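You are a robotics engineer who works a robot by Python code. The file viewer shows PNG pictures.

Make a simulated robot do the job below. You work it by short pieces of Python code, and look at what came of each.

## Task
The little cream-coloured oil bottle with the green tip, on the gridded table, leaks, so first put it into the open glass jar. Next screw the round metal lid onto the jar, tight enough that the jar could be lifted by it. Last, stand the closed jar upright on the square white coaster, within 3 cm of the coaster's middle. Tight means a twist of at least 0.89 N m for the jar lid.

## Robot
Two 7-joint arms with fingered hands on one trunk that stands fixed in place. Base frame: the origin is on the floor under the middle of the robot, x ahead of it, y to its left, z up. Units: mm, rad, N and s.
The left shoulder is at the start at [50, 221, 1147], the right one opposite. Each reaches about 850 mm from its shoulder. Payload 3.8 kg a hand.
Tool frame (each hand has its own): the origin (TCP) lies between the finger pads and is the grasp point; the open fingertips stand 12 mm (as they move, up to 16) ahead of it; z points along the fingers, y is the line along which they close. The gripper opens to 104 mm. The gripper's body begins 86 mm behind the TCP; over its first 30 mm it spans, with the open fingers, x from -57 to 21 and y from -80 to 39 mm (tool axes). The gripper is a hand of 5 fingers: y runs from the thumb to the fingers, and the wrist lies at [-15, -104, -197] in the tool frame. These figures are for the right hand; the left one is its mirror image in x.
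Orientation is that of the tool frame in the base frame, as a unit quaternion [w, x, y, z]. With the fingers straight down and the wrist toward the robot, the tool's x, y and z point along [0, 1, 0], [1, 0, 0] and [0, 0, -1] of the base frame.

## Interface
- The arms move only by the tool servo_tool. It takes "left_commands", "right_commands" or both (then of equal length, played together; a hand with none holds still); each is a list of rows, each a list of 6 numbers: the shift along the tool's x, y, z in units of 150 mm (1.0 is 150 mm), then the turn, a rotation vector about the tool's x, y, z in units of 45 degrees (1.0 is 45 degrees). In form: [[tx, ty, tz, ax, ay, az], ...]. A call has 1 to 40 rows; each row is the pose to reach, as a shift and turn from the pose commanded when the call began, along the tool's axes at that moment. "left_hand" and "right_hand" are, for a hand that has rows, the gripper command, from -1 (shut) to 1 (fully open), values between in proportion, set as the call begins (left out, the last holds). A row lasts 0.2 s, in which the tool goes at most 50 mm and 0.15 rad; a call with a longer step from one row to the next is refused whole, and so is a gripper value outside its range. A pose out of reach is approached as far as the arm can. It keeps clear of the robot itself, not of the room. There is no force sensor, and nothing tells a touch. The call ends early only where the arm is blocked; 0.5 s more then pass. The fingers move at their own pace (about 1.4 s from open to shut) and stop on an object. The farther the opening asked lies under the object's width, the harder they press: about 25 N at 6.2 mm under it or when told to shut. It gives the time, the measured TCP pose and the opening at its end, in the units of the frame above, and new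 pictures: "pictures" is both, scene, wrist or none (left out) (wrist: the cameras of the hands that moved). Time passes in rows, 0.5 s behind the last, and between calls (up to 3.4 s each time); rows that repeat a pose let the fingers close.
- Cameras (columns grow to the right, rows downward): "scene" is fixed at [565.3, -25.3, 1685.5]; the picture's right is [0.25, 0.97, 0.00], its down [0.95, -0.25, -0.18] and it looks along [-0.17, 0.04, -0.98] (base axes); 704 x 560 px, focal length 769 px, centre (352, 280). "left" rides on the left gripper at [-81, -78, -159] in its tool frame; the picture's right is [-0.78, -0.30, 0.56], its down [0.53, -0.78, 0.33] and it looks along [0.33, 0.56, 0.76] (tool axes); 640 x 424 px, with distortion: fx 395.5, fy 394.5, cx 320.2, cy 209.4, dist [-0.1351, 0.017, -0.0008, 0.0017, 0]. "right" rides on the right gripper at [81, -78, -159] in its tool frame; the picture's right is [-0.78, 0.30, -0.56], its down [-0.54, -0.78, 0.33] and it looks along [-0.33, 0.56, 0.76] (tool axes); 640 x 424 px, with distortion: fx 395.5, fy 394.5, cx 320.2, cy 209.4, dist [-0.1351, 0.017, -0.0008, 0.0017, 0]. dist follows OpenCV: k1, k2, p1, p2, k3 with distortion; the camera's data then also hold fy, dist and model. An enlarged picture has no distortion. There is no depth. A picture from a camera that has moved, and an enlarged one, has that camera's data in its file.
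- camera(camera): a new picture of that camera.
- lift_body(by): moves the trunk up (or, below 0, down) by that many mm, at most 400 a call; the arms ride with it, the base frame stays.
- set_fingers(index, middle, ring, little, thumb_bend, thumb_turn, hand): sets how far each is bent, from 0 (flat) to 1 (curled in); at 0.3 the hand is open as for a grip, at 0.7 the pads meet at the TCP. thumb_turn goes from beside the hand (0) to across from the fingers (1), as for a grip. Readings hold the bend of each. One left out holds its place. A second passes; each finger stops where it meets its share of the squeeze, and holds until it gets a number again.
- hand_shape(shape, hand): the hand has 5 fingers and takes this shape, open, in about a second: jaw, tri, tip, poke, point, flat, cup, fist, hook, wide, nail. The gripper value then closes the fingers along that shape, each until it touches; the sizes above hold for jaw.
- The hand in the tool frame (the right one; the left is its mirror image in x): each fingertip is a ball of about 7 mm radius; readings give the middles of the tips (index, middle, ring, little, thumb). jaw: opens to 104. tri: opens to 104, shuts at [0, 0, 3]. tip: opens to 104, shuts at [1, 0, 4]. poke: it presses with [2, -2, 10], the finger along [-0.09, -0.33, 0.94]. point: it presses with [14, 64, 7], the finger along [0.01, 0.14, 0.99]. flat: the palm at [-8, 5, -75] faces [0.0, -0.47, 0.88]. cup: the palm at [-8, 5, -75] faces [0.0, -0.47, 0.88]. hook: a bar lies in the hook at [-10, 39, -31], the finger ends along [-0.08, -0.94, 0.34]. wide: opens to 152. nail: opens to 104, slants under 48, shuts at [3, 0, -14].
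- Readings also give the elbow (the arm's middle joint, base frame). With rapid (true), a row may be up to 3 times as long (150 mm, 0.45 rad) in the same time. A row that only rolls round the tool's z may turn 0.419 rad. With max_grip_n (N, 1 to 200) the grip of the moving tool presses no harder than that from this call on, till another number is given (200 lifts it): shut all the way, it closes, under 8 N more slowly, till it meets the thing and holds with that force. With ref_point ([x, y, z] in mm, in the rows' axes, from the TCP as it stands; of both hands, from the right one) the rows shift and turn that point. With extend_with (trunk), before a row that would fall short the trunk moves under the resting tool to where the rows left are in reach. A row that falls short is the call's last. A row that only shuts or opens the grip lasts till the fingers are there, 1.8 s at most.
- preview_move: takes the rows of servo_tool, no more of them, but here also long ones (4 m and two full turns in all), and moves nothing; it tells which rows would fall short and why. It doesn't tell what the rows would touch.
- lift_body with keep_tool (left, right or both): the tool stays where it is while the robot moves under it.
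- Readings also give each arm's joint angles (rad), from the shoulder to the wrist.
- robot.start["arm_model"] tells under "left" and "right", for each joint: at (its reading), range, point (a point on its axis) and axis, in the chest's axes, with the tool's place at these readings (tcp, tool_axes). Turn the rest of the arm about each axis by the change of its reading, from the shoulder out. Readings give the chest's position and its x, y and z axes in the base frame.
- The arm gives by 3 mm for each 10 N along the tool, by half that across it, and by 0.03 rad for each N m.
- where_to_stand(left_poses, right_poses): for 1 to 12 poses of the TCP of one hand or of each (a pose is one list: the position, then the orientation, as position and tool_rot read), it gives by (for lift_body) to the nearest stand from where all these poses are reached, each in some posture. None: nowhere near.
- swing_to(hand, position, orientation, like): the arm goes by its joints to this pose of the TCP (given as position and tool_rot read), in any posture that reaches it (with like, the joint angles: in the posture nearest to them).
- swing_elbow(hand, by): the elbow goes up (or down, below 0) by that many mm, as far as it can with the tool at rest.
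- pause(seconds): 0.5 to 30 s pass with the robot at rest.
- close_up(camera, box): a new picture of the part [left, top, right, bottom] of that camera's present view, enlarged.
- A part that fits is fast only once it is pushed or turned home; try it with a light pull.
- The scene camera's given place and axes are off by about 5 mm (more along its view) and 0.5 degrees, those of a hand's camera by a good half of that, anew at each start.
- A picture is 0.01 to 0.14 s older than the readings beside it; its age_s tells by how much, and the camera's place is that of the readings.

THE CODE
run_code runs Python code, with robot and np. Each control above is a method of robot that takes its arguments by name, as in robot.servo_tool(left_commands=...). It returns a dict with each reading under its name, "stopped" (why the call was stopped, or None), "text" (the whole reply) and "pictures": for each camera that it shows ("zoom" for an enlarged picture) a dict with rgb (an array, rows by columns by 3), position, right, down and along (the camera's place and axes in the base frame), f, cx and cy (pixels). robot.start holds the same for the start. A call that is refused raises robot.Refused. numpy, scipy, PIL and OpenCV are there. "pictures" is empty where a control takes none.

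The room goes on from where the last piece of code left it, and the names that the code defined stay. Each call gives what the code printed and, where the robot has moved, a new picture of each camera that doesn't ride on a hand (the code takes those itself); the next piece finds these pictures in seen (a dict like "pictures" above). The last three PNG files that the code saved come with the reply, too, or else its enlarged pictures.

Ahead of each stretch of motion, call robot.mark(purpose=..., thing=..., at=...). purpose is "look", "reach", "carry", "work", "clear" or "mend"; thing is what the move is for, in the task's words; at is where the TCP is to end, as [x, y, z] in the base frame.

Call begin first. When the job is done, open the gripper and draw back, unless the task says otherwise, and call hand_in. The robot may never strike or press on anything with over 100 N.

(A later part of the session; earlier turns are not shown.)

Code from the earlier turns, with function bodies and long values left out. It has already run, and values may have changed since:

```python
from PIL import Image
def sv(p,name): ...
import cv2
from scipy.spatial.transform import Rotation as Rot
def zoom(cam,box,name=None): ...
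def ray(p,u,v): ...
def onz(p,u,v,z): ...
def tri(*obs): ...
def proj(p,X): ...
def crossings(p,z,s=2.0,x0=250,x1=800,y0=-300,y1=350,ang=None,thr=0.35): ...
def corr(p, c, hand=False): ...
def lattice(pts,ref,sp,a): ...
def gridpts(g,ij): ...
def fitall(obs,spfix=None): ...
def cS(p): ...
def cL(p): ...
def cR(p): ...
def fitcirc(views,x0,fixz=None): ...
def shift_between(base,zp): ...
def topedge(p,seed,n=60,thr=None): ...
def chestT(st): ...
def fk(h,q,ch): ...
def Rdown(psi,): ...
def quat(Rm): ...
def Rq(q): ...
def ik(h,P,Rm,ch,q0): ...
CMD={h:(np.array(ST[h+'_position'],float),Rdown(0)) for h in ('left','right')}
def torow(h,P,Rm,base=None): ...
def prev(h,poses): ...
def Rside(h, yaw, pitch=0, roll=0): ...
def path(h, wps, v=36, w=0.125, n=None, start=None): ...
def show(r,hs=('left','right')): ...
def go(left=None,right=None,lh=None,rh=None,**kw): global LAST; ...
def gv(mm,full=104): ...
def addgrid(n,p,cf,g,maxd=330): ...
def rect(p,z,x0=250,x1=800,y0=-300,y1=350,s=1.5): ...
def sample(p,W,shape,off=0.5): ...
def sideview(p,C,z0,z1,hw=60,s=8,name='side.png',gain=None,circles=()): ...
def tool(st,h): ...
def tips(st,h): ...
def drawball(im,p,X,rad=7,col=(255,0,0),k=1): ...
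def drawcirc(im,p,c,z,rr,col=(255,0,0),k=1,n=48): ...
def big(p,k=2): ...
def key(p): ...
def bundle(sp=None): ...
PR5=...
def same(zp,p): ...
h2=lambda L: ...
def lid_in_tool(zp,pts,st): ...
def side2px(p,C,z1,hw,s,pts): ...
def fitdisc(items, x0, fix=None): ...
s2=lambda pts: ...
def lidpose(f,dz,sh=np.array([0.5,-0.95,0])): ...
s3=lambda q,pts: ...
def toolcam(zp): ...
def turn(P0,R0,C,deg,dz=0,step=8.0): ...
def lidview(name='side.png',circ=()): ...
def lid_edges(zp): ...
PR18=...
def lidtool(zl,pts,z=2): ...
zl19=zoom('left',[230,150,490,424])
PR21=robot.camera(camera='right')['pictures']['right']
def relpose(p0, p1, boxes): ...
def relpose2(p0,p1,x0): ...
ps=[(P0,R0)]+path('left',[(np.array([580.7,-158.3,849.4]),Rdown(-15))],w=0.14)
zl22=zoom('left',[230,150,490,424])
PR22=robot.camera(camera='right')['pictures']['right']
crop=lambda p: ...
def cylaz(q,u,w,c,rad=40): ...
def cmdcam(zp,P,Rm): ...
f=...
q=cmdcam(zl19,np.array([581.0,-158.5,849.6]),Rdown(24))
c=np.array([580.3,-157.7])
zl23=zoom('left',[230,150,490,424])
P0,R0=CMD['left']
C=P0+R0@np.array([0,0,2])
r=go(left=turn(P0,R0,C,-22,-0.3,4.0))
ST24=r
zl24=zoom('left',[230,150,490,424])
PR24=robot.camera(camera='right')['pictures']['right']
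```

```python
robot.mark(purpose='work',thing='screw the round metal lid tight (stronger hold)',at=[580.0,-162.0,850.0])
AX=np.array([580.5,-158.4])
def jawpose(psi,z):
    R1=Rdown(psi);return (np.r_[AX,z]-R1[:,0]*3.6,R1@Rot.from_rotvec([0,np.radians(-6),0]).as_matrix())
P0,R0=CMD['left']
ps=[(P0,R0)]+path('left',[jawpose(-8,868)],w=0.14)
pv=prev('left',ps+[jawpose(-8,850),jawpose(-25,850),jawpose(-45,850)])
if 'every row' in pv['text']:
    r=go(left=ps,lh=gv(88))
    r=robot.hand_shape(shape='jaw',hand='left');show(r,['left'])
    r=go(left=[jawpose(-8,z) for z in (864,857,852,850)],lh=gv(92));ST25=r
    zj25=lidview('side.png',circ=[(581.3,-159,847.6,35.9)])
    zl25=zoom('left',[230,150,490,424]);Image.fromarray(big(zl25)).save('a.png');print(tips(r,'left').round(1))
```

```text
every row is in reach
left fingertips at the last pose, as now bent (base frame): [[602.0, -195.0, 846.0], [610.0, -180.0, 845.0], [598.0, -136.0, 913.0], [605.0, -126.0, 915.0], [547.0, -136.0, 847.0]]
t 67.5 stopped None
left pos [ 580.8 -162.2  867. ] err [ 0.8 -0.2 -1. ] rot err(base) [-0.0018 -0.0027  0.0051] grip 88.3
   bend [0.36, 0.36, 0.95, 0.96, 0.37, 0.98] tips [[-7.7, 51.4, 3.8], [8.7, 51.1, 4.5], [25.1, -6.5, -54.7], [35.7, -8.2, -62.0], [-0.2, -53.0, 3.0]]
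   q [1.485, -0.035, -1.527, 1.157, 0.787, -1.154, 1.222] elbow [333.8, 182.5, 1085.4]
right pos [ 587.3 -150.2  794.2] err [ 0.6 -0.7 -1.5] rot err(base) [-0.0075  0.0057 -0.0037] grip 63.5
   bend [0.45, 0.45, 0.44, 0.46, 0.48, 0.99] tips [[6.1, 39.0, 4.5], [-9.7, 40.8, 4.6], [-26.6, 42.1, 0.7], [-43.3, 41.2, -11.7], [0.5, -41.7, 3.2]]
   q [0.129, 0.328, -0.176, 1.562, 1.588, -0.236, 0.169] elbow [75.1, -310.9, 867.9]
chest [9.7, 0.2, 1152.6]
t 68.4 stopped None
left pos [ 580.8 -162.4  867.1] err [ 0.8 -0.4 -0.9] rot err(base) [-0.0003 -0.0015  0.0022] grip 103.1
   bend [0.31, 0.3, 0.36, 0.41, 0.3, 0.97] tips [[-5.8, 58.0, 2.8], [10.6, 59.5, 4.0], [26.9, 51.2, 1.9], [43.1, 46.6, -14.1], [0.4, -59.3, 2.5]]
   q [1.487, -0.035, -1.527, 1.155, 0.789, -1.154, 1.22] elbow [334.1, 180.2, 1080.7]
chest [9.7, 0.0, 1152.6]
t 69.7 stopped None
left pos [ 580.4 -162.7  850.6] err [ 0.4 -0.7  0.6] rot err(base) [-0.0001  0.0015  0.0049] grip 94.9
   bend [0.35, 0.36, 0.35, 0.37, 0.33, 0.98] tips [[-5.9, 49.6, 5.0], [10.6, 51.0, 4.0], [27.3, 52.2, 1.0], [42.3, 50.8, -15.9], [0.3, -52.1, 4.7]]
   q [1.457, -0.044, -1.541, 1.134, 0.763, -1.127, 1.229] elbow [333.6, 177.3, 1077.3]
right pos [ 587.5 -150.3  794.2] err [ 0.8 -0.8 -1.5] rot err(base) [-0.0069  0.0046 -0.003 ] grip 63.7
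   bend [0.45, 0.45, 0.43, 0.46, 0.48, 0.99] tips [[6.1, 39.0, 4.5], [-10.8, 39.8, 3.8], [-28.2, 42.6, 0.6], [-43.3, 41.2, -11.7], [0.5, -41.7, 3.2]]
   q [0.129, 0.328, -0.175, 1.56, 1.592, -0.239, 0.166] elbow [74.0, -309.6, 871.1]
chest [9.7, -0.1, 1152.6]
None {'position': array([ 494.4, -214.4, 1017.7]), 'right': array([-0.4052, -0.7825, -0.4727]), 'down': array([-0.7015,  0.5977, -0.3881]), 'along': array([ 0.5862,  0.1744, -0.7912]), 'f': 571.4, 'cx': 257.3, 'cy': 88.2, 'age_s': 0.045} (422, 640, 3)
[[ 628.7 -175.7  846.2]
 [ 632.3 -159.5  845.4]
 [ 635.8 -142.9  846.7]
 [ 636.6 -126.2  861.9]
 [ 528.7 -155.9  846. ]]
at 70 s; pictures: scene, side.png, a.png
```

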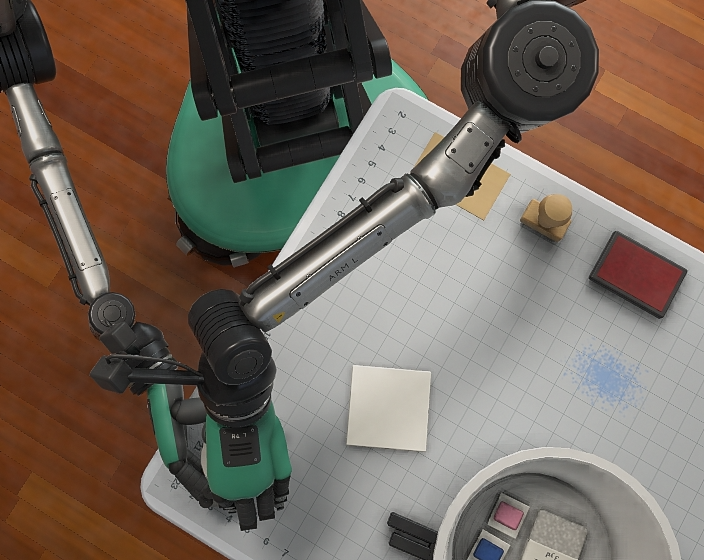

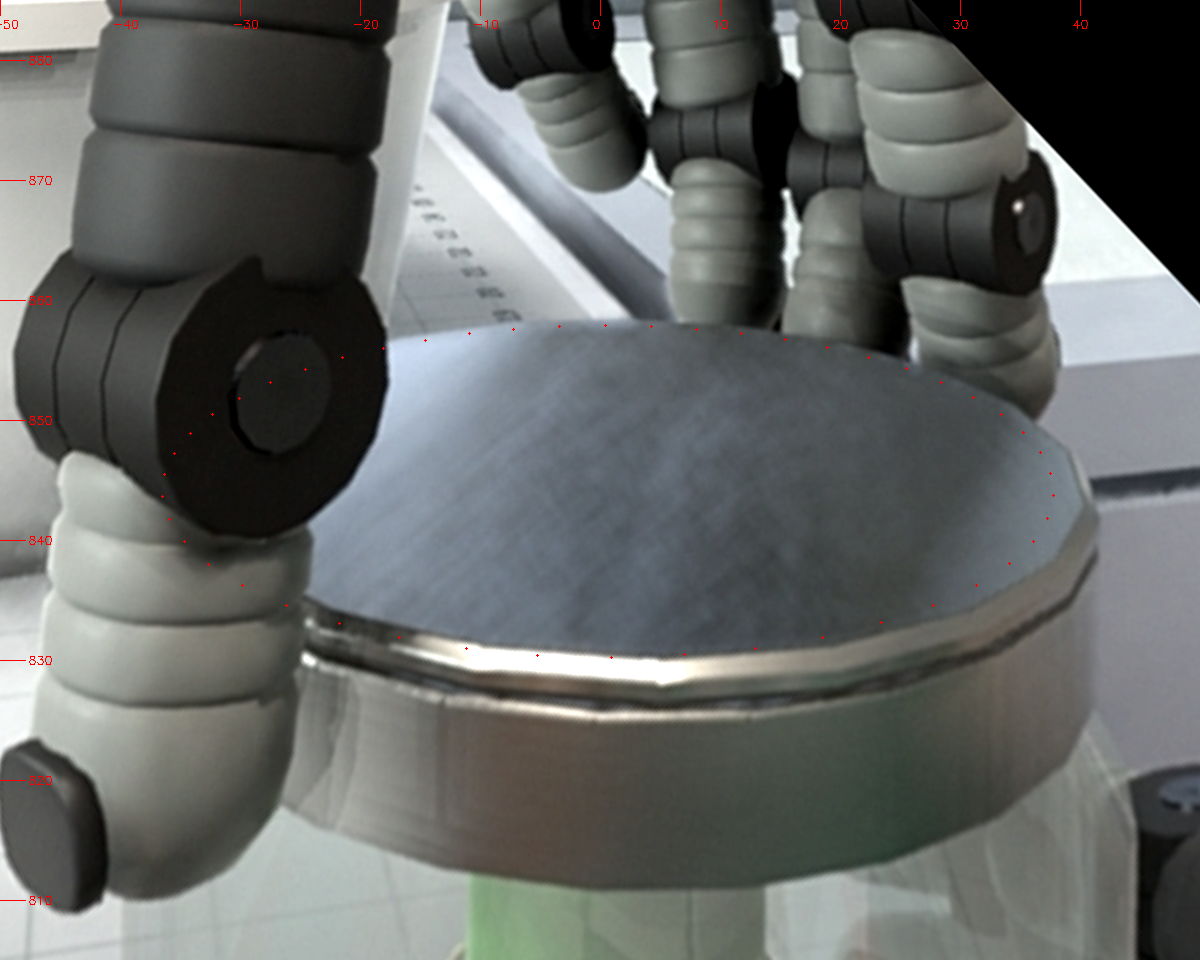

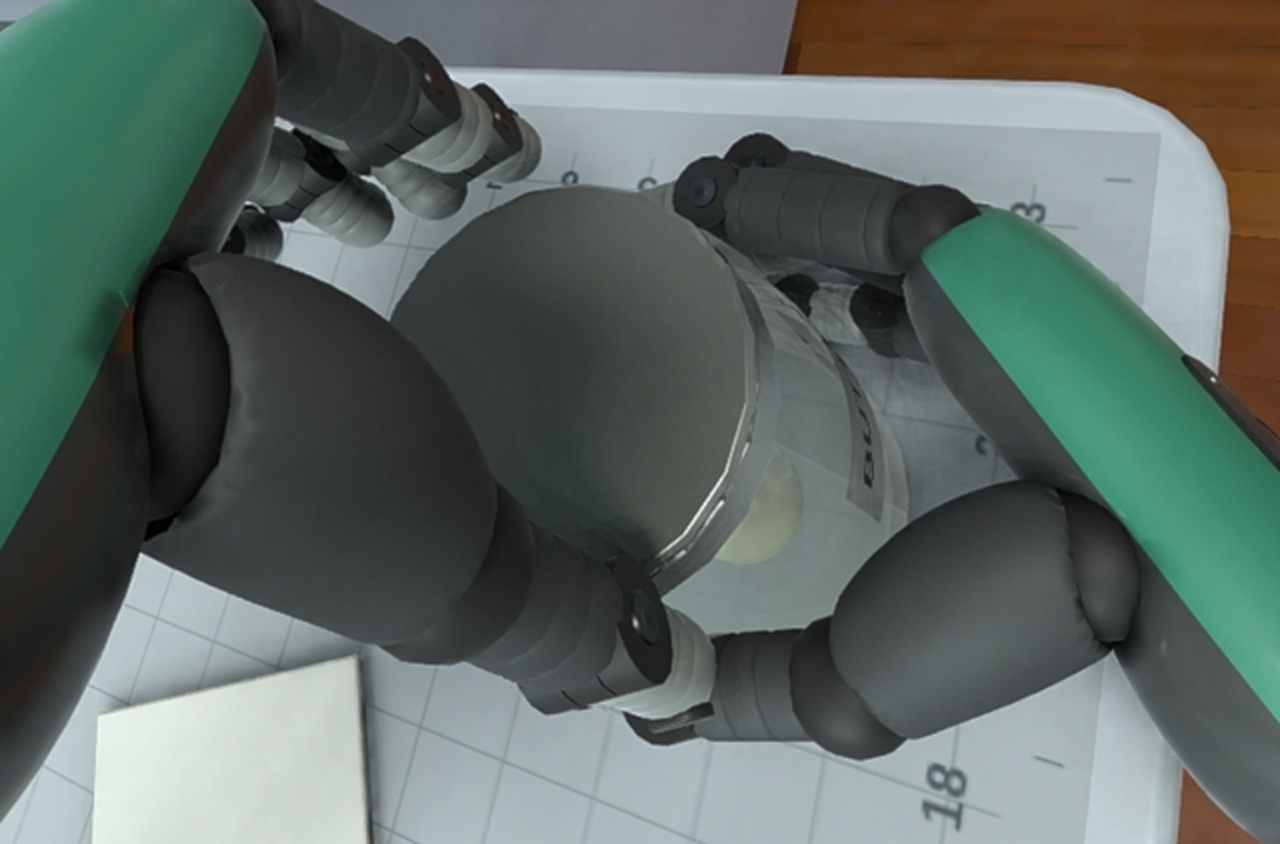

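```python
robot.mark(purpose='work',thing='screw the round metal lid tight',at=[579.0,-161.5,850.0])
r=go(left=[CMD['left']],lh=-1)
r=robot.pause(seconds=1.5);show(r,['left'])
P0,R0=CMD['left'];C=np.r_[AX,847]
r=go(left=turn(P0,R0,C,-20,-0.2,4.0));ST26=r
zj26=lidview('side.png',circ=[(581.3,-159,847.6,35.9)])
zl26=zoom('left',[230,150,490,424]);Image.fromarray(big(zl26)).save('a.png')
PR26=robot.camera(camera='right')['pictures']['right']
x=relpose2(PR5,PR26,[0,-1,0,-0.004,-0.003,Rot.from_matrix(Rq(r['right_tool_rot'])@CMD['right'][1].T).as_rotvec()[2]])
```

```text
t 71.5 stopped None
left pos [ 578.7 -163.6  849.6] err [-1.3 -1.6 -0.4] rot err(base) [-0.0031 -0.0013  0.0022] grip 67.8
   bend [0.39, 0.42, 0.43, 0.43, 0.5, 0.99] tips [[-5.6, 44.3, 6.7], [11.0, 44.1, 4.4], [28.0, 42.9, 1.4], [41.9, 44.2, -12.5], [-1.5, -36.7, 2.4]]
   q [1.456, -0.044, -1.543, 1.14, 0.759, -1.129, 1.236] elbow [333.6, 177.3, 1077.3]
right pos [ 588.8 -149.3  794.8] err [ 2.1  0.2 -0.9] rot err(base) [-0.0018  0.0075 -0.0009] grip 63.7
   bend [0.45, 0.44, 0.44, 0.46, 0.48, 0.99] tips [[6.9, 39.6, 3.9], [-11.3, 40.8, 3.4], [-27.8, 42.1, -0.8], [-43.3, 41.2, -11.7], [0.4, -41.4, 3.2]]
   q [0.134, 0.332, -0.178, 1.557, 1.587, -0.237, 0.18] elbow [78.1, -312.6, 868.9]
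chest [9.7, 0.0, 1152.6]
t 73.0 stopped None
left pos [ 578.6 -163.5  849.6] err [-1.4 -1.5 -0.4] rot err(base) [-0.0003 -0.0015  0.0022] grip 67.7
   bend [0.39, 0.42, 0.43, 0.43, 0.5, 0.99] tips [[-5.7, 44.9, 6.1], [11.0, 44.1, 4.4], [27.8, 42.1, 0.9], [42.8, 44.2, -13.0], [-1.3, -37.2, 3.1]]
   q [1.456, -0.044, -1.543, 1.14, 0.759, -1.129, 1.236] elbow [333.6, 177.3, 1077.3]
chest [9.6, 0.1, 1152.6]
t 74.6 stopped None
left pos [ 579.2 -159.2  848.5] err [ 0.4  2.4 -1.3] rot err(base) [ 0.0019 -0.0044  0.0329] grip 63.7
   bend [0.39, 0.43, 0.43, 0.43, 0.55, 0.96] tips [[-3.5, 44.4, 5.5], [13.4, 42.1, 3.8], [27.8, 42.1, 0.9], [42.8, 44.2, -13.0], [-8.4, -35.1, 3.3]]
   q [1.457, 0.028, -1.532, 1.148, 0.934, -0.949, 0.843] elbow [334.7, 200.4, 1075.0]
right pos [ 590.2 -151.   795. ] err [ 3.5 -1.5 -0.7] rot err(base) [-0.0028  0.0023 -0.0285] grip 63.4
   bend [0.45, 0.44, 0.44, 0.46, 0.48, 0.99] tips [[6.9, 39.6, 3.9], [-11.3, 40.8, 3.4], [-27.8, 42.1, -0.8], [-43.3, 41.2, -11.7], [0.4, -41.4, 3.2]]
   q [0.127, 0.328, -0.185, 1.564, 1.559, -0.199, 0.204] elbow [76.6, -311.4, 868.3]
chest [10.3, 0.7, 1152.3]
None {'position': array([ 480.4, -182.7, 1015.4]), 'right': array([-0.6302, -0.6127, -0.4769]), 'down': array([-0.4754,  0.7901, -0.3869]), 'along': array([ 0.6139, -0.017 , -0.7892]), 'f': 571.4, 'cx': 257.3, 'cy': 88.2, 'age_s': 0.028} (422, 640, 3)
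shift [ 1.8 -1.9  0.1] rot [-0.0001  0.0015 -0.0293] cost 972.8 of 5821.5
at 75 s; pictures: scene, side.png, a.png
```

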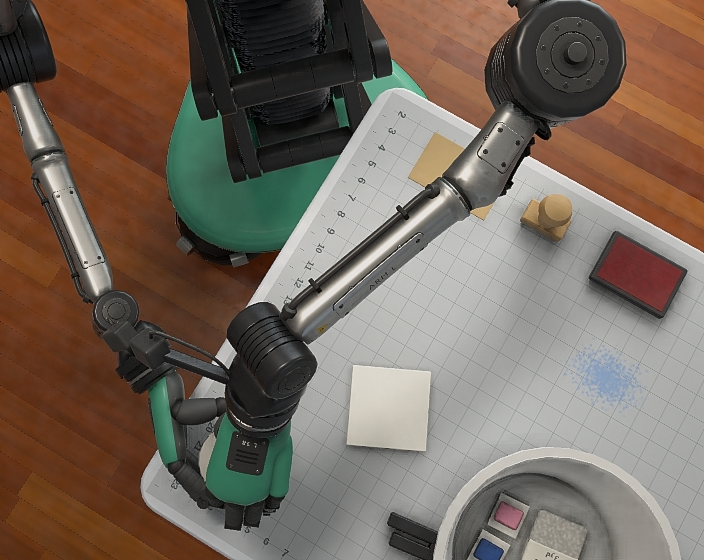

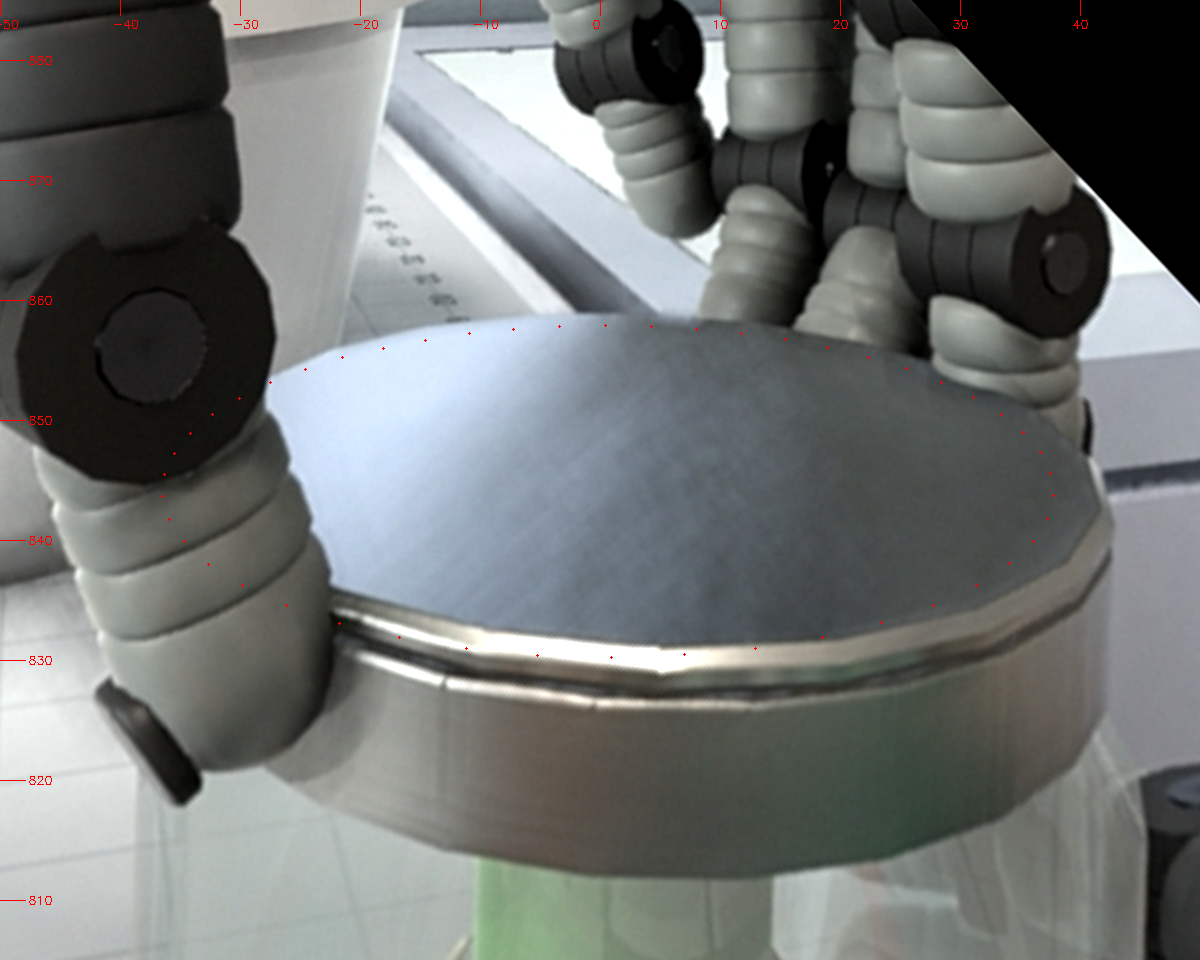

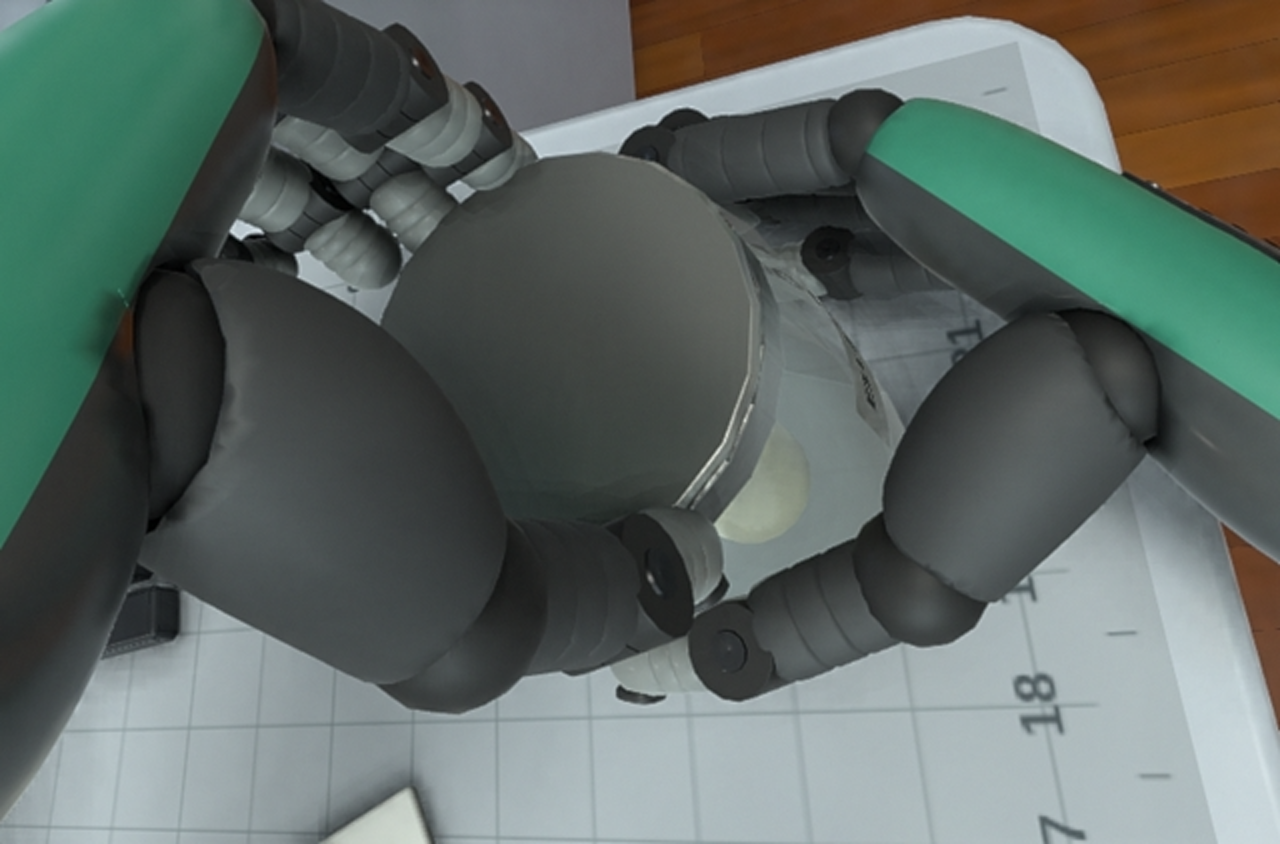

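```python
P0,R0=CMD['left'];yv=R0[:,1].copy();yv[2]=0;yv/=np.linalg.norm(yv)
sh=-yv*11
ps=[(P0+sh*f,R0) for f in (0.15,0.45,0.75,0.95,1,1)]
ps+=turn(P0+sh,R0,C+sh,-12,0,3.0)
r=go(left=ps);ST27=r
zj27=lidview('side.png',circ=[(581.3,-159,847.6,35.9)])
zl27=zoom('left',[230,150,490,424]);Image.fromarray(big(zl27)).save('a.png')
PR27=robot.camera(camera='right')['pictures']['right']
e=Rot.from_matrix(Rq(r['right_tool_rot'])@CMD['right'][1].T).as_rotvec()
x=relpose2(PR5,PR27,[0,0,0,e[0]+0.002,e[1],e[2]])
```

```text
t 77.4 stopped None
left pos [ 572.7 -156.6  849.9] err [ 4.2 -0.6  0.1] rot err(base) [ 0.0005 -0.0023  0.0261] grip 63.9
   bend [0.36, 0.41, 0.43, 0.43, 0.56, 1.0] tips [[-8.1, 48.5, 5.9], [10.1, 44.3, 4.2], [27.8, 42.1, 0.9], [42.1, 44.5, -13.2], [7.4, -30.2, 2.0]]
   q [1.457, 0.075, -1.52, 1.159, 1.105, -0.874, 0.538] elbow [334.3, 213.7, 1077.0]
right pos [ 585.6 -148.8  794.8] err [-1.1  0.7 -0.9] rot err(base) [-0.0086 -0.004  -0.0239] grip 58.7
   bend [0.49, 0.47, 0.45, 0.45, 0.48, 1.0] tips [[6.9, 35.0, 3.1], [-9.5, 36.5, 4.2], [-26.5, 39.8, 0.6], [-43.6, 42.9, -12.8], [-0.9, -41.3, 1.6]]
   q [0.119, 0.318, -0.176, 1.569, 1.578, -0.209, 0.166] elbow [76.3, -305.6, 866.2]
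chest [10.1, 0.5, 1152.8]
None {'position': array([ 470.3, -155.9, 1017.8]), 'right': array([-0.7473, -0.465 , -0.4746]), 'down': array([-0.2969,  0.8727, -0.3876]), 'along': array([ 0.5944, -0.1488, -0.7903]), 'f': 571.4, 'cx': 257.3, 'cy': 88.2, 'age_s': 0.021} (422, 640, 3)
shift [-1.2  0.2 -0.6] rot [-0.0052 -0.0035 -0.0223] cost 509.3 of 5821.5
at 77 s; pictures: scene, side.png, a.png
```

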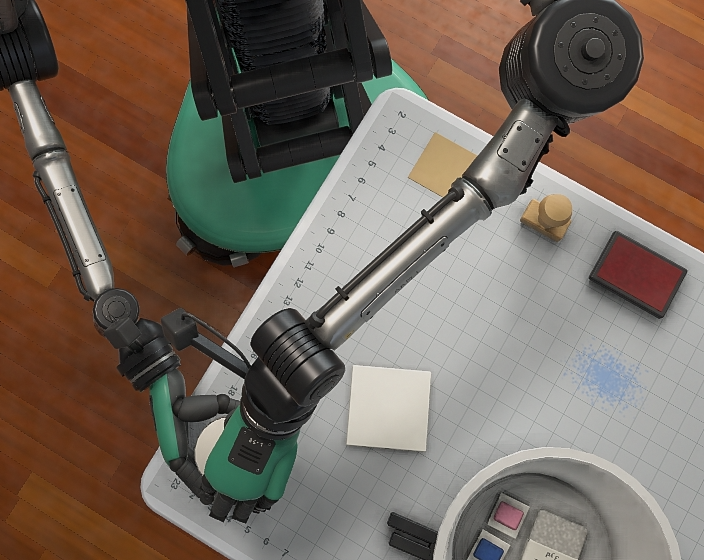

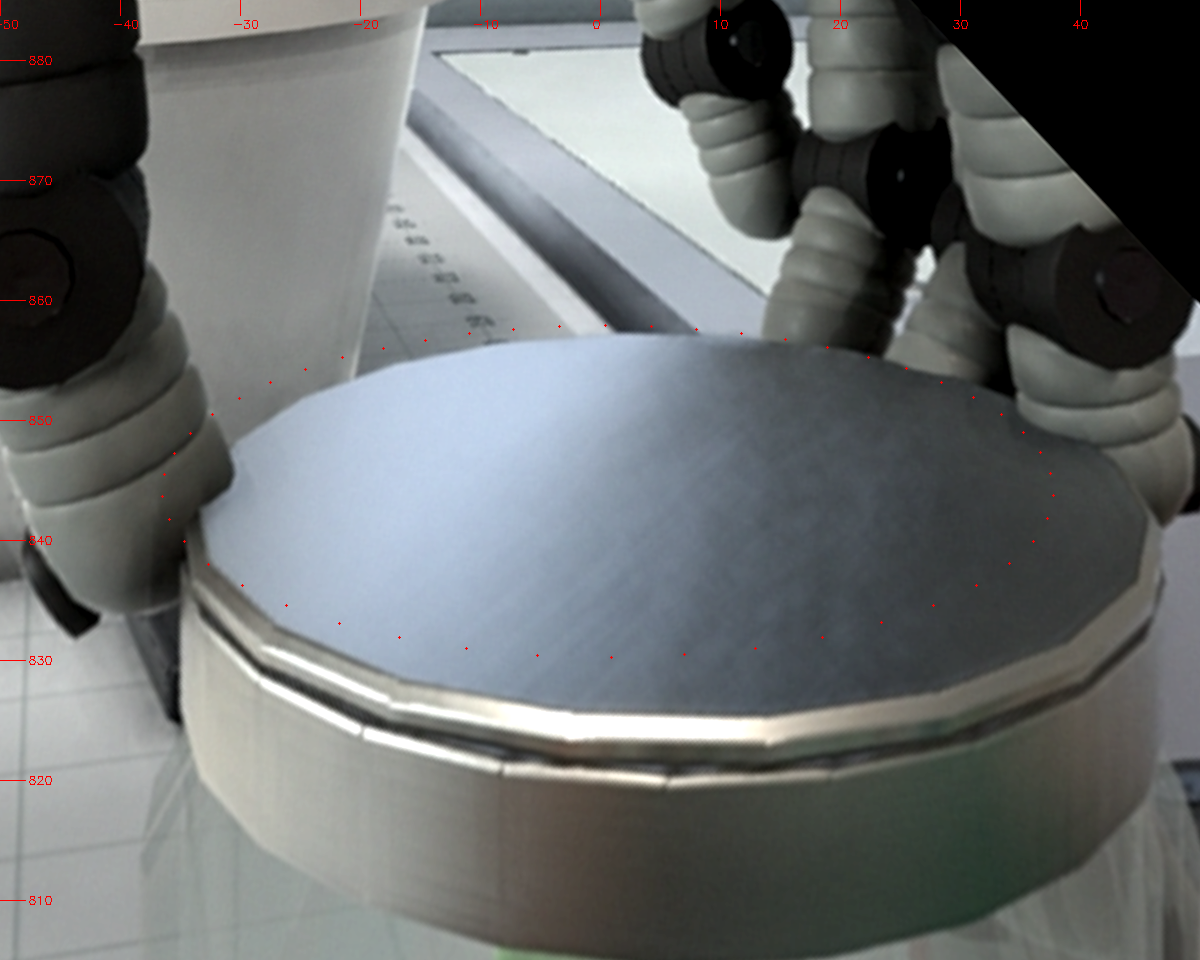

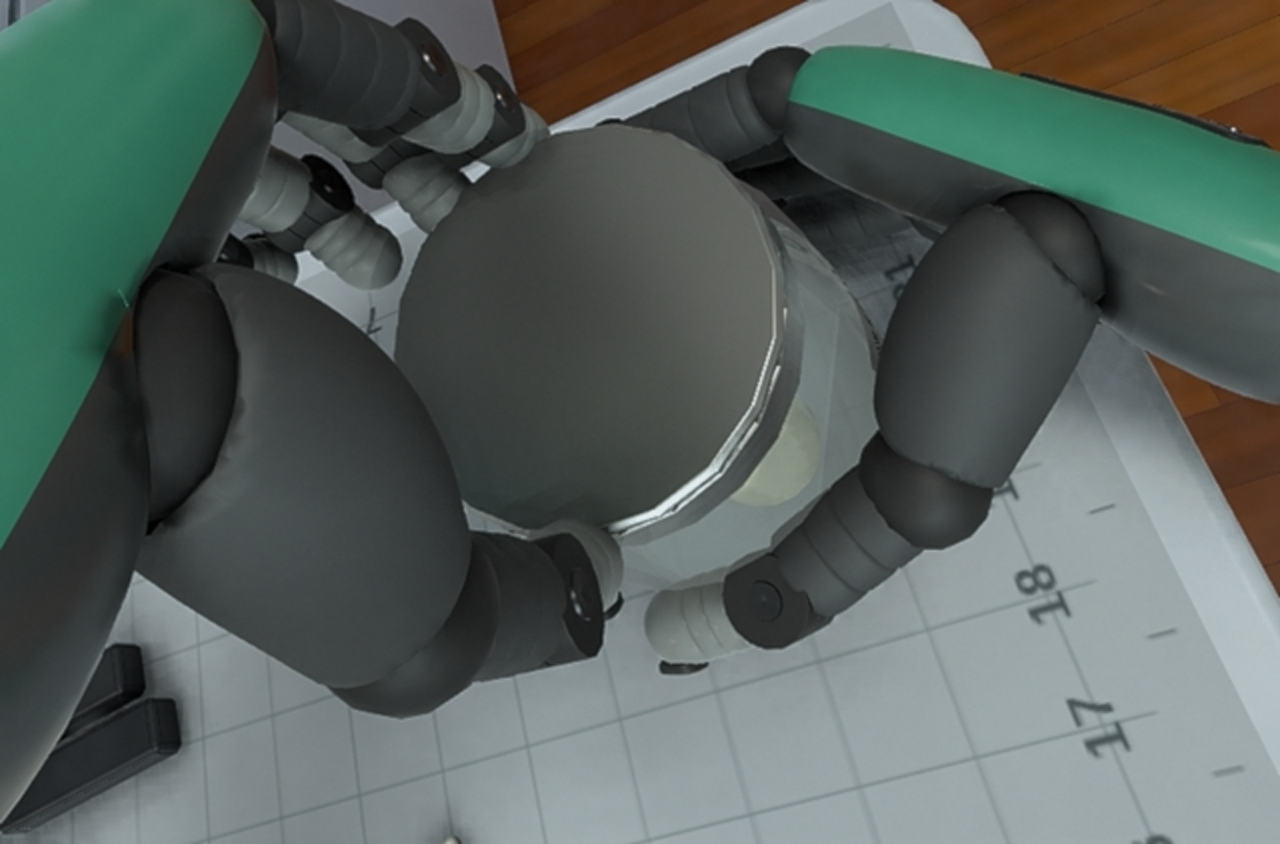

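```python
robot.mark(purpose='clear',thing='round metal lid',at=[575.0,-157.0,872.0])
P0,R0=CMD['left']
ps=[(P0+np.array([2.5,-0.5,0]),R0),(P0+np.array([5,-1,0]),R0),(P0+np.array([5,-1,1]),R0)]
ps+=path('left',[(np.array([575,-157,872.]),Rdown(-15))],w=0.14,start=ps[-1])
r=go(left=ps,lh=gv(100));ST28=r
zj28=lidview('side.png',circ=[(581.3,-159,847.6,35.9)])
zl28=zoom('left',[230,150,490,424]);Image.fromarray(big(zl28)).save('a.png')
PR28=robot.camera(camera='right')['pictures']['right'];Image.fromarray(big(PR28)).save('right.png')
e=Rot.from_matrix(Rq(r['right_tool_rot'])@CMD['right'][1].T).as_rotvec()
x=relpose2(PR5,PR28,[0,0,0,e[0]+0.002,e[1],e[2]])
```

```text
t 79.7 stopped None
left pos [ 575.8 -156.7  871.6] err [ 0.8  0.3 -0.4] rot err(base) [ 0.0012 -0.0016  0.0008] grip 95.0
   bend [0.32, 0.31, 0.31, 0.33, 0.34, 0.97] tips [[-6.3, 56.9, 2.4], [12.0, 56.7, 4.1], [28.2, 57.2, 0.0], [42.9, 55.9, -18.6], [0.1, -57.8, 2.2]]
   q [1.524, -0.038, -1.564, 1.168, 0.827, -1.162, 1.086] elbow [334.8, 178.2, 1093.4]
right pos [ 587.  -149.3  793.8] err [ 0.3  0.2 -1.9] rot err(base) [-0.0003  0.0019 -0.0018] grip 58.3
   bend [0.49, 0.47, 0.45, 0.44, 0.5, 1.0] tips [[6.1, 34.9, 2.9], [-11.5, 37.3, 3.8], [-26.5, 39.8, 0.6], [-43.5, 44.1, -13.0], [-0.2, -40.3, 2.1]]
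   q [0.127, 0.319, -0.168, 1.557, 1.609, -0.246, 0.143] elbow [76.6, -305.7, 868.0]
chest [10.6, 0.2, 1152.7]
None {'position': array([ 479.6, -216.1, 1031.3]), 'right': array([-0.4856, -0.6706, -0.5609]), 'down': array([-0.6095,  0.7197, -0.3327]), 'along': array([ 0.6266,  0.1803, -0.7581]), 'f': 571.4, 'cx': 257.3, 'cy': 88.2, 'age_s': 0.045} (422, 640, 3)
shift [ 0.1 -0.4 -0.5] rot [ 0.0007  0.0023 -0.0005] cost 380.5 of 5821.5
at 80 s; pictures: scene, side.png, a.png, right.png
```

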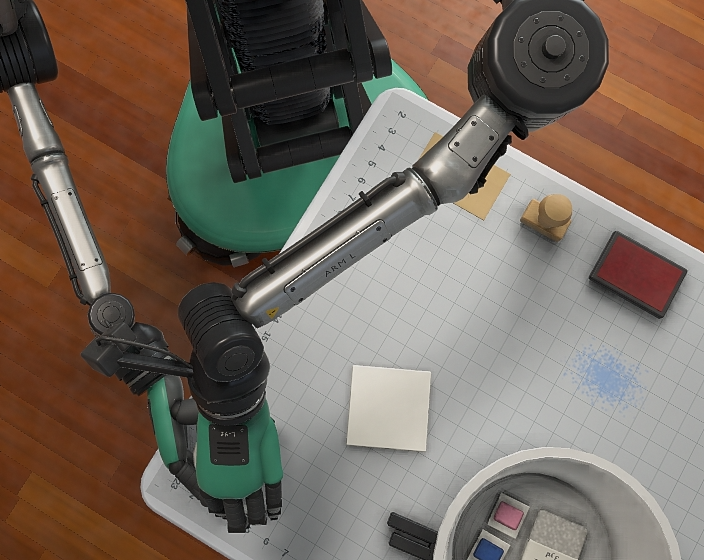

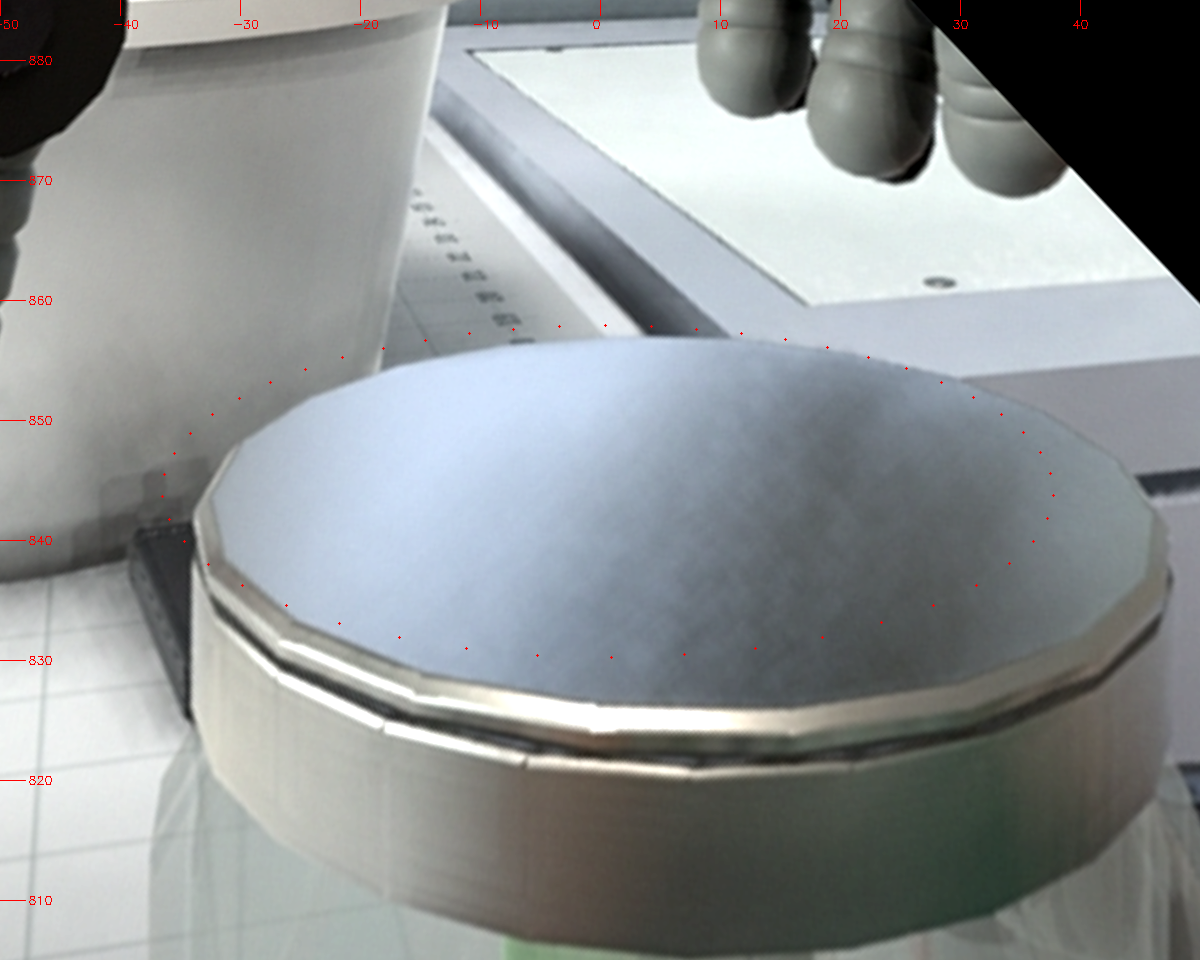

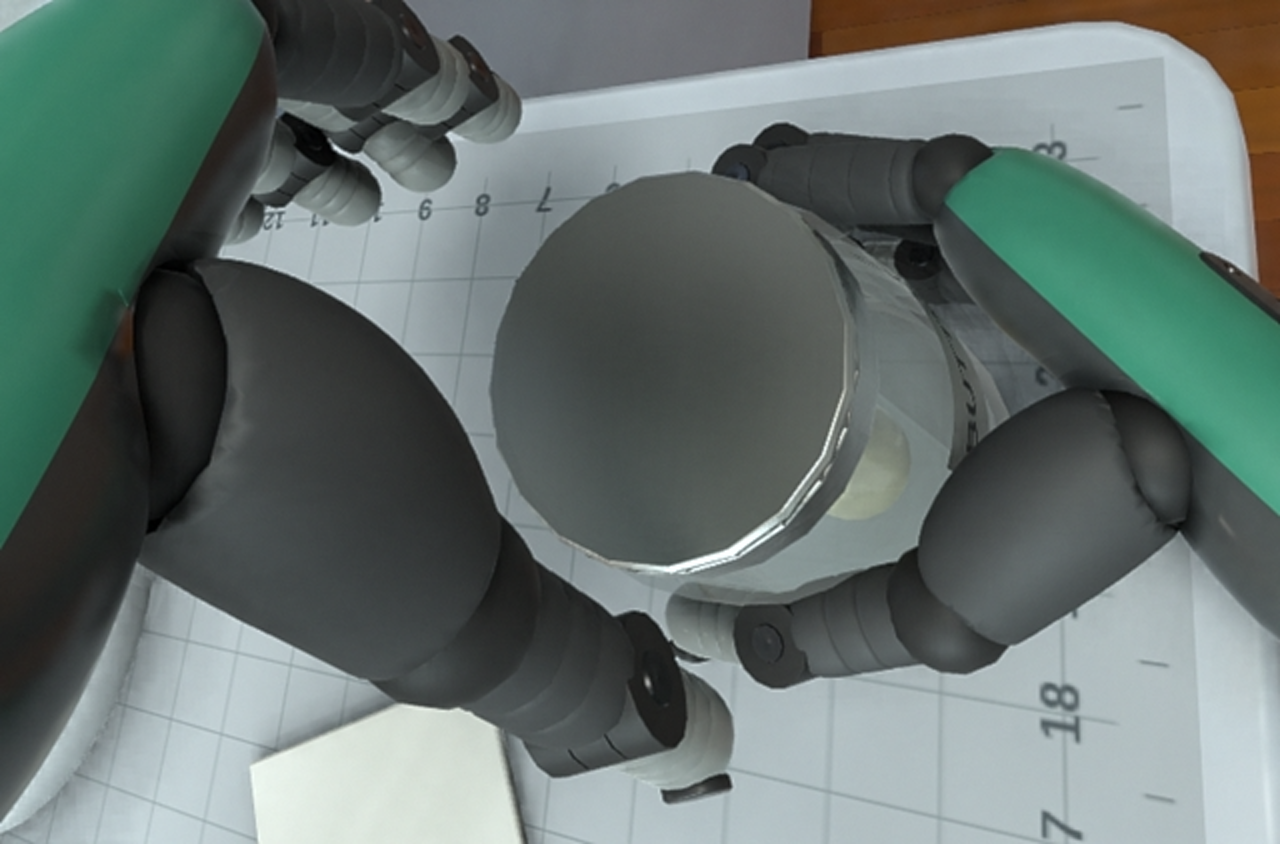

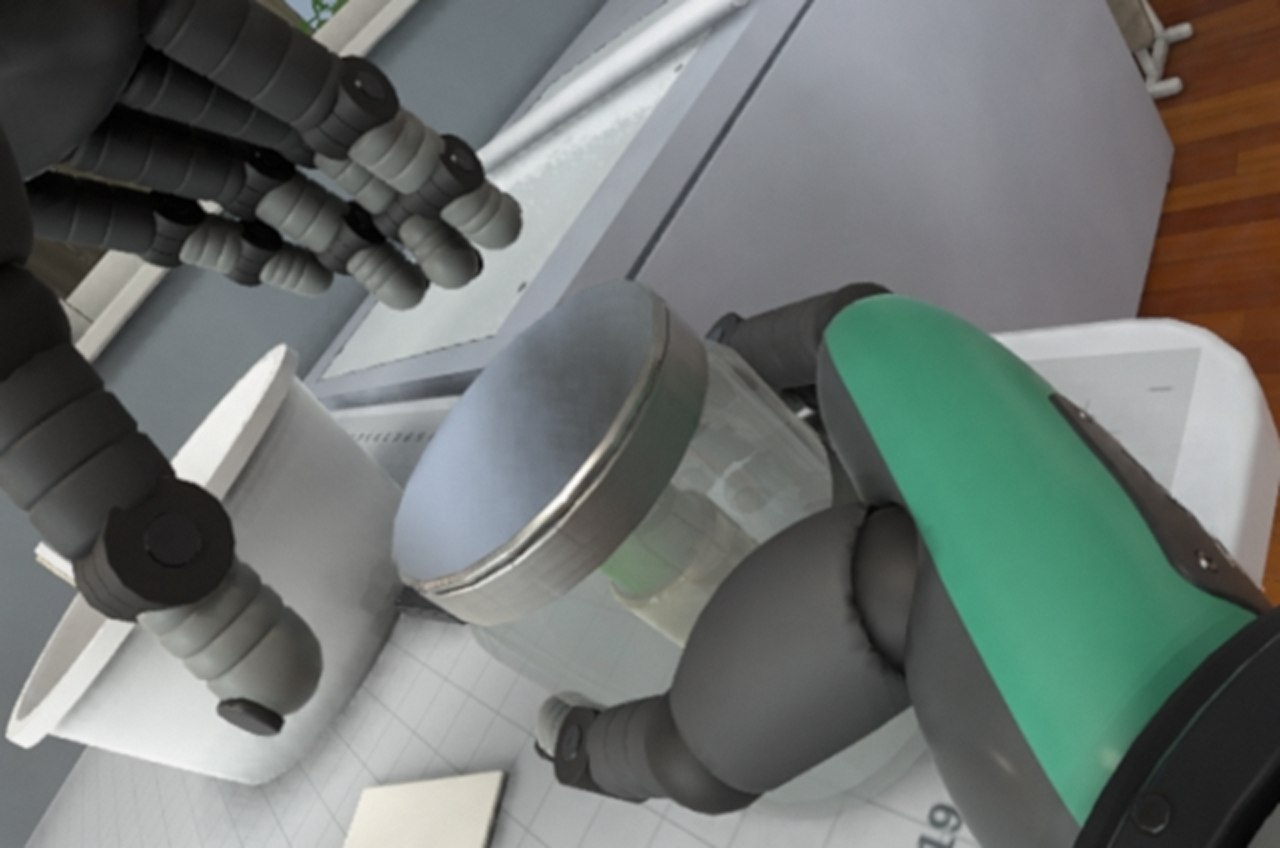

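```python
q28=cmdcam(zl28,*CMD['left']);qr=cR(zj28)
vL=h2([(696,175),(748,184),(792,214),(826,262),(844,323),(843,390),(821,456),(783,512),(731,549),(672,566),(612,561),(560,535),(520,493),(497,438),(492,378),(641,179)])
vR=s3(qr,[(210,497),(222,550),(290,617),(420,676),(598,704),(793,707),(965,682),(1090,632),(1148,570),(1153,510),(1120,460),(243,442),(310,395),(660,336),(830,351)])
bR=s3(qr,[(212,775),(275,840),(385,897),(525,938),(690,955),(855,946),(998,912),(1095,858)])
fR=fitdisc([(qr,vR,0,36.0),(qr,bR,None,None)],[575,-165,848])
fL=fitdisc([(q28,vL,0,36.1)],[575,-165,848],fix={2:fR[2],3:fR[3],4:fR[4]})
def vaz(q,pts,c,z):
    a=[np.arctan2(*(onz(q,u,w,z)[:2]-c)[::-1]) for u,w in pts];m=np.exp(20j*np.array(a)).mean();return round(float(np.degrees(np.angle(m))/20),2),round(float(abs(m)),2)
print('now lid',vaz(q28,vL[:11],fL[:2],fL[2]),'label',cylaz(q28,474,234,fL[:2]))
q22=cmdcam(zl22,np.array([580.7,-158.3,849.4]),Rdown(-15));v22=h2([(567,179),(622,179),(672,200),(714,238),(743,291),(755,355),(745,425),(716,490),(670,547),(510,199),(459,235),(422,288),(402,347)])
f22=fitdisc([(q22,v22,0,36.1)],[580,-158,847],fix={3:0,4:0})
print('then lid',vaz(q22,v22[:9],f22[:2],f22[2]),'label',cylaz(q22,445,223.5,f22[:2]))
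zlab=zoom('left',[400,230,490,330]);Image.fromarray(big(zlab)).save('a.png')
```

```text
[ 576.8 -168.   848.7] tilt deg [ 0.77 -0.09] [13.6 37.5] rms 0.09
[ 574.9 -166.9  848.7] tilt deg [ 0.77 -0.08] [13.  37.3] rms 0.2
now lid (1.38, 0.97) label (-149.7, 796.4)
[ 581.7 -157.7  845.2] tilt deg [ 0. -0.] [13.  37.3] rms 0.22
then lid (-4.13, 0.86) label (-137.8, 788.2)
None {'position': array([ 479.6, -216.1, 1031.3]), 'right': array([-0.4856, -0.6706, -0.5609]), 'down': array([-0.6095,  0.7197, -0.3327]), 'along': array([ 0.6266,  0.1803, -0.7581]), 'f': 1591.0, 'cx': -195.9, 'cy': -83.5, 'age_s': 0.045} (422, 640, 3)
at 80 s; pictures: a.png
```

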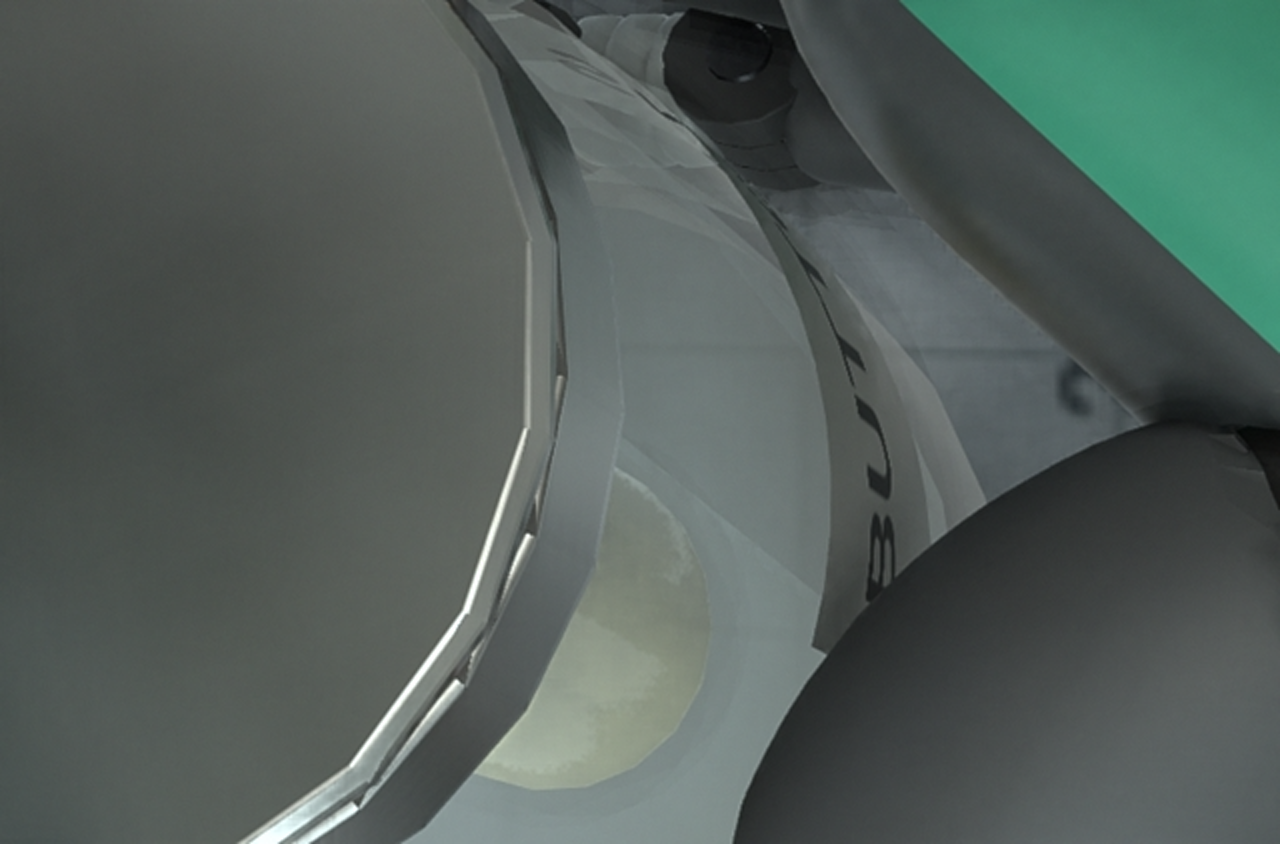

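```python
AX=np.array([574.9,-166.4]);RT=Rdown(-12)
robot.mark(purpose='work',thing='screw the round metal lid tight (pressing down)',at=[574.9,-166.4,858.0])
r=robot.hand_shape(shape='tri',hand='left')
ps=path('left',[(np.r_[AX,865],RT)],n=5)+[(np.r_[AX,z],RT) for z in (862,859,857.3)]
r=go(left=ps,lh=gv(59))
r=go(left=[CMD['left']],lh=-1);ST29=r
zj29=lidview('side.png')
zl29=zoom('left',[230,150,490,424]);Image.fromarray(big(zl29)).save('a.png')
```

```text
t 82.7 stopped None
left pos [ 576.3 -166.4  859.6] err [1.4 0.  2.3] rot err(base) [ 0.0022 -0.0059 -0.0003] grip 58.6
   bend [0.47, 0.48, 0.95, 0.96, 0.47, 1.0] tips [[-9.4, 36.9, 4.0], [9.1, 36.5, 2.9], [25.8, -7.5, -55.4], [36.8, -9.1, -62.5], [-0.2, -38.4, 3.4]]
   q [1.518, -0.094, -1.593, 1.101, 0.813, -1.162, 1.147] elbow [335.5, 165.1, 1093.4]
right pos [ 586.9 -149.   793.6] err [ 0.2  0.5 -2.1] rot err(base) [-0.0015  0.0045  0.0005] grip 57.7
   bend [0.48, 0.47, 0.45, 0.44, 0.5, 0.99] tips [[6.0, 36.0, 2.7], [-11.5, 37.3, 3.8], [-26.5, 39.8, 0.6], [-42.7, 42.8, -13.8], [-0.2, -40.3, 2.1]]
   q [0.129, 0.321, -0.168, 1.557, 1.607, -0.246, 0.145] elbow [80.1, -307.4, 869.5]
chest [10.5, 0.5, 1152.3]
t 83.5 stopped None
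left pos [ 576.9 -166.8  860.5] err [ 2.  -0.4  3.2] rot err(base) [ 0.0035 -0.0075 -0.0003] grip 50.0
   bend [0.54, 0.51, 0.95, 0.96, 0.49, 1.0] tips [[-8.2, 28.3, 4.5], [9.5, 31.5, 3.9], [25.8, -7.5, -55.4], [36.8, -9.1, -62.5], [1.3, -35.2, 3.7]]
   q [1.52, -0.096, -1.593, 1.1, 0.812, -1.161, 1.147] elbow [335.5, 165.1, 1093.4]
right pos [ 586.5 -148.9  793.6] err [-0.2  0.6 -2.1] rot err(base) [-0.0028  0.0037 -0.0006] grip 57.7
   bend [0.48, 0.47, 0.45, 0.44, 0.5, 0.99] tips [[6.0, 36.0, 2.7], [-11.5, 37.3, 3.8], [-26.5, 39.8, 0.6], [-42.7, 42.8, -13.8], [-0.2, -40.3, 2.1]]
   q [0.127, 0.319, -0.168, 1.557, 1.609, -0.246, 0.14] elbow [80.1, -307.4, 869.5]
chest [10.5, 0.4, 1152.2]
None {'position': array([ 482.3, -230.2, 1019.3]), 'right': array([-0.4474, -0.696 , -0.5617]), 'down': array([-0.6455,  0.686 , -0.3357]), 'along': array([ 0.619 ,  0.2124, -0.7562]), 'f': 571.4, 'cx': 257.3, 'cy': 88.2, 'age_s': 0.018} (422, 640, 3)
at 83 s; pictures: scene, side.png, a.png
```

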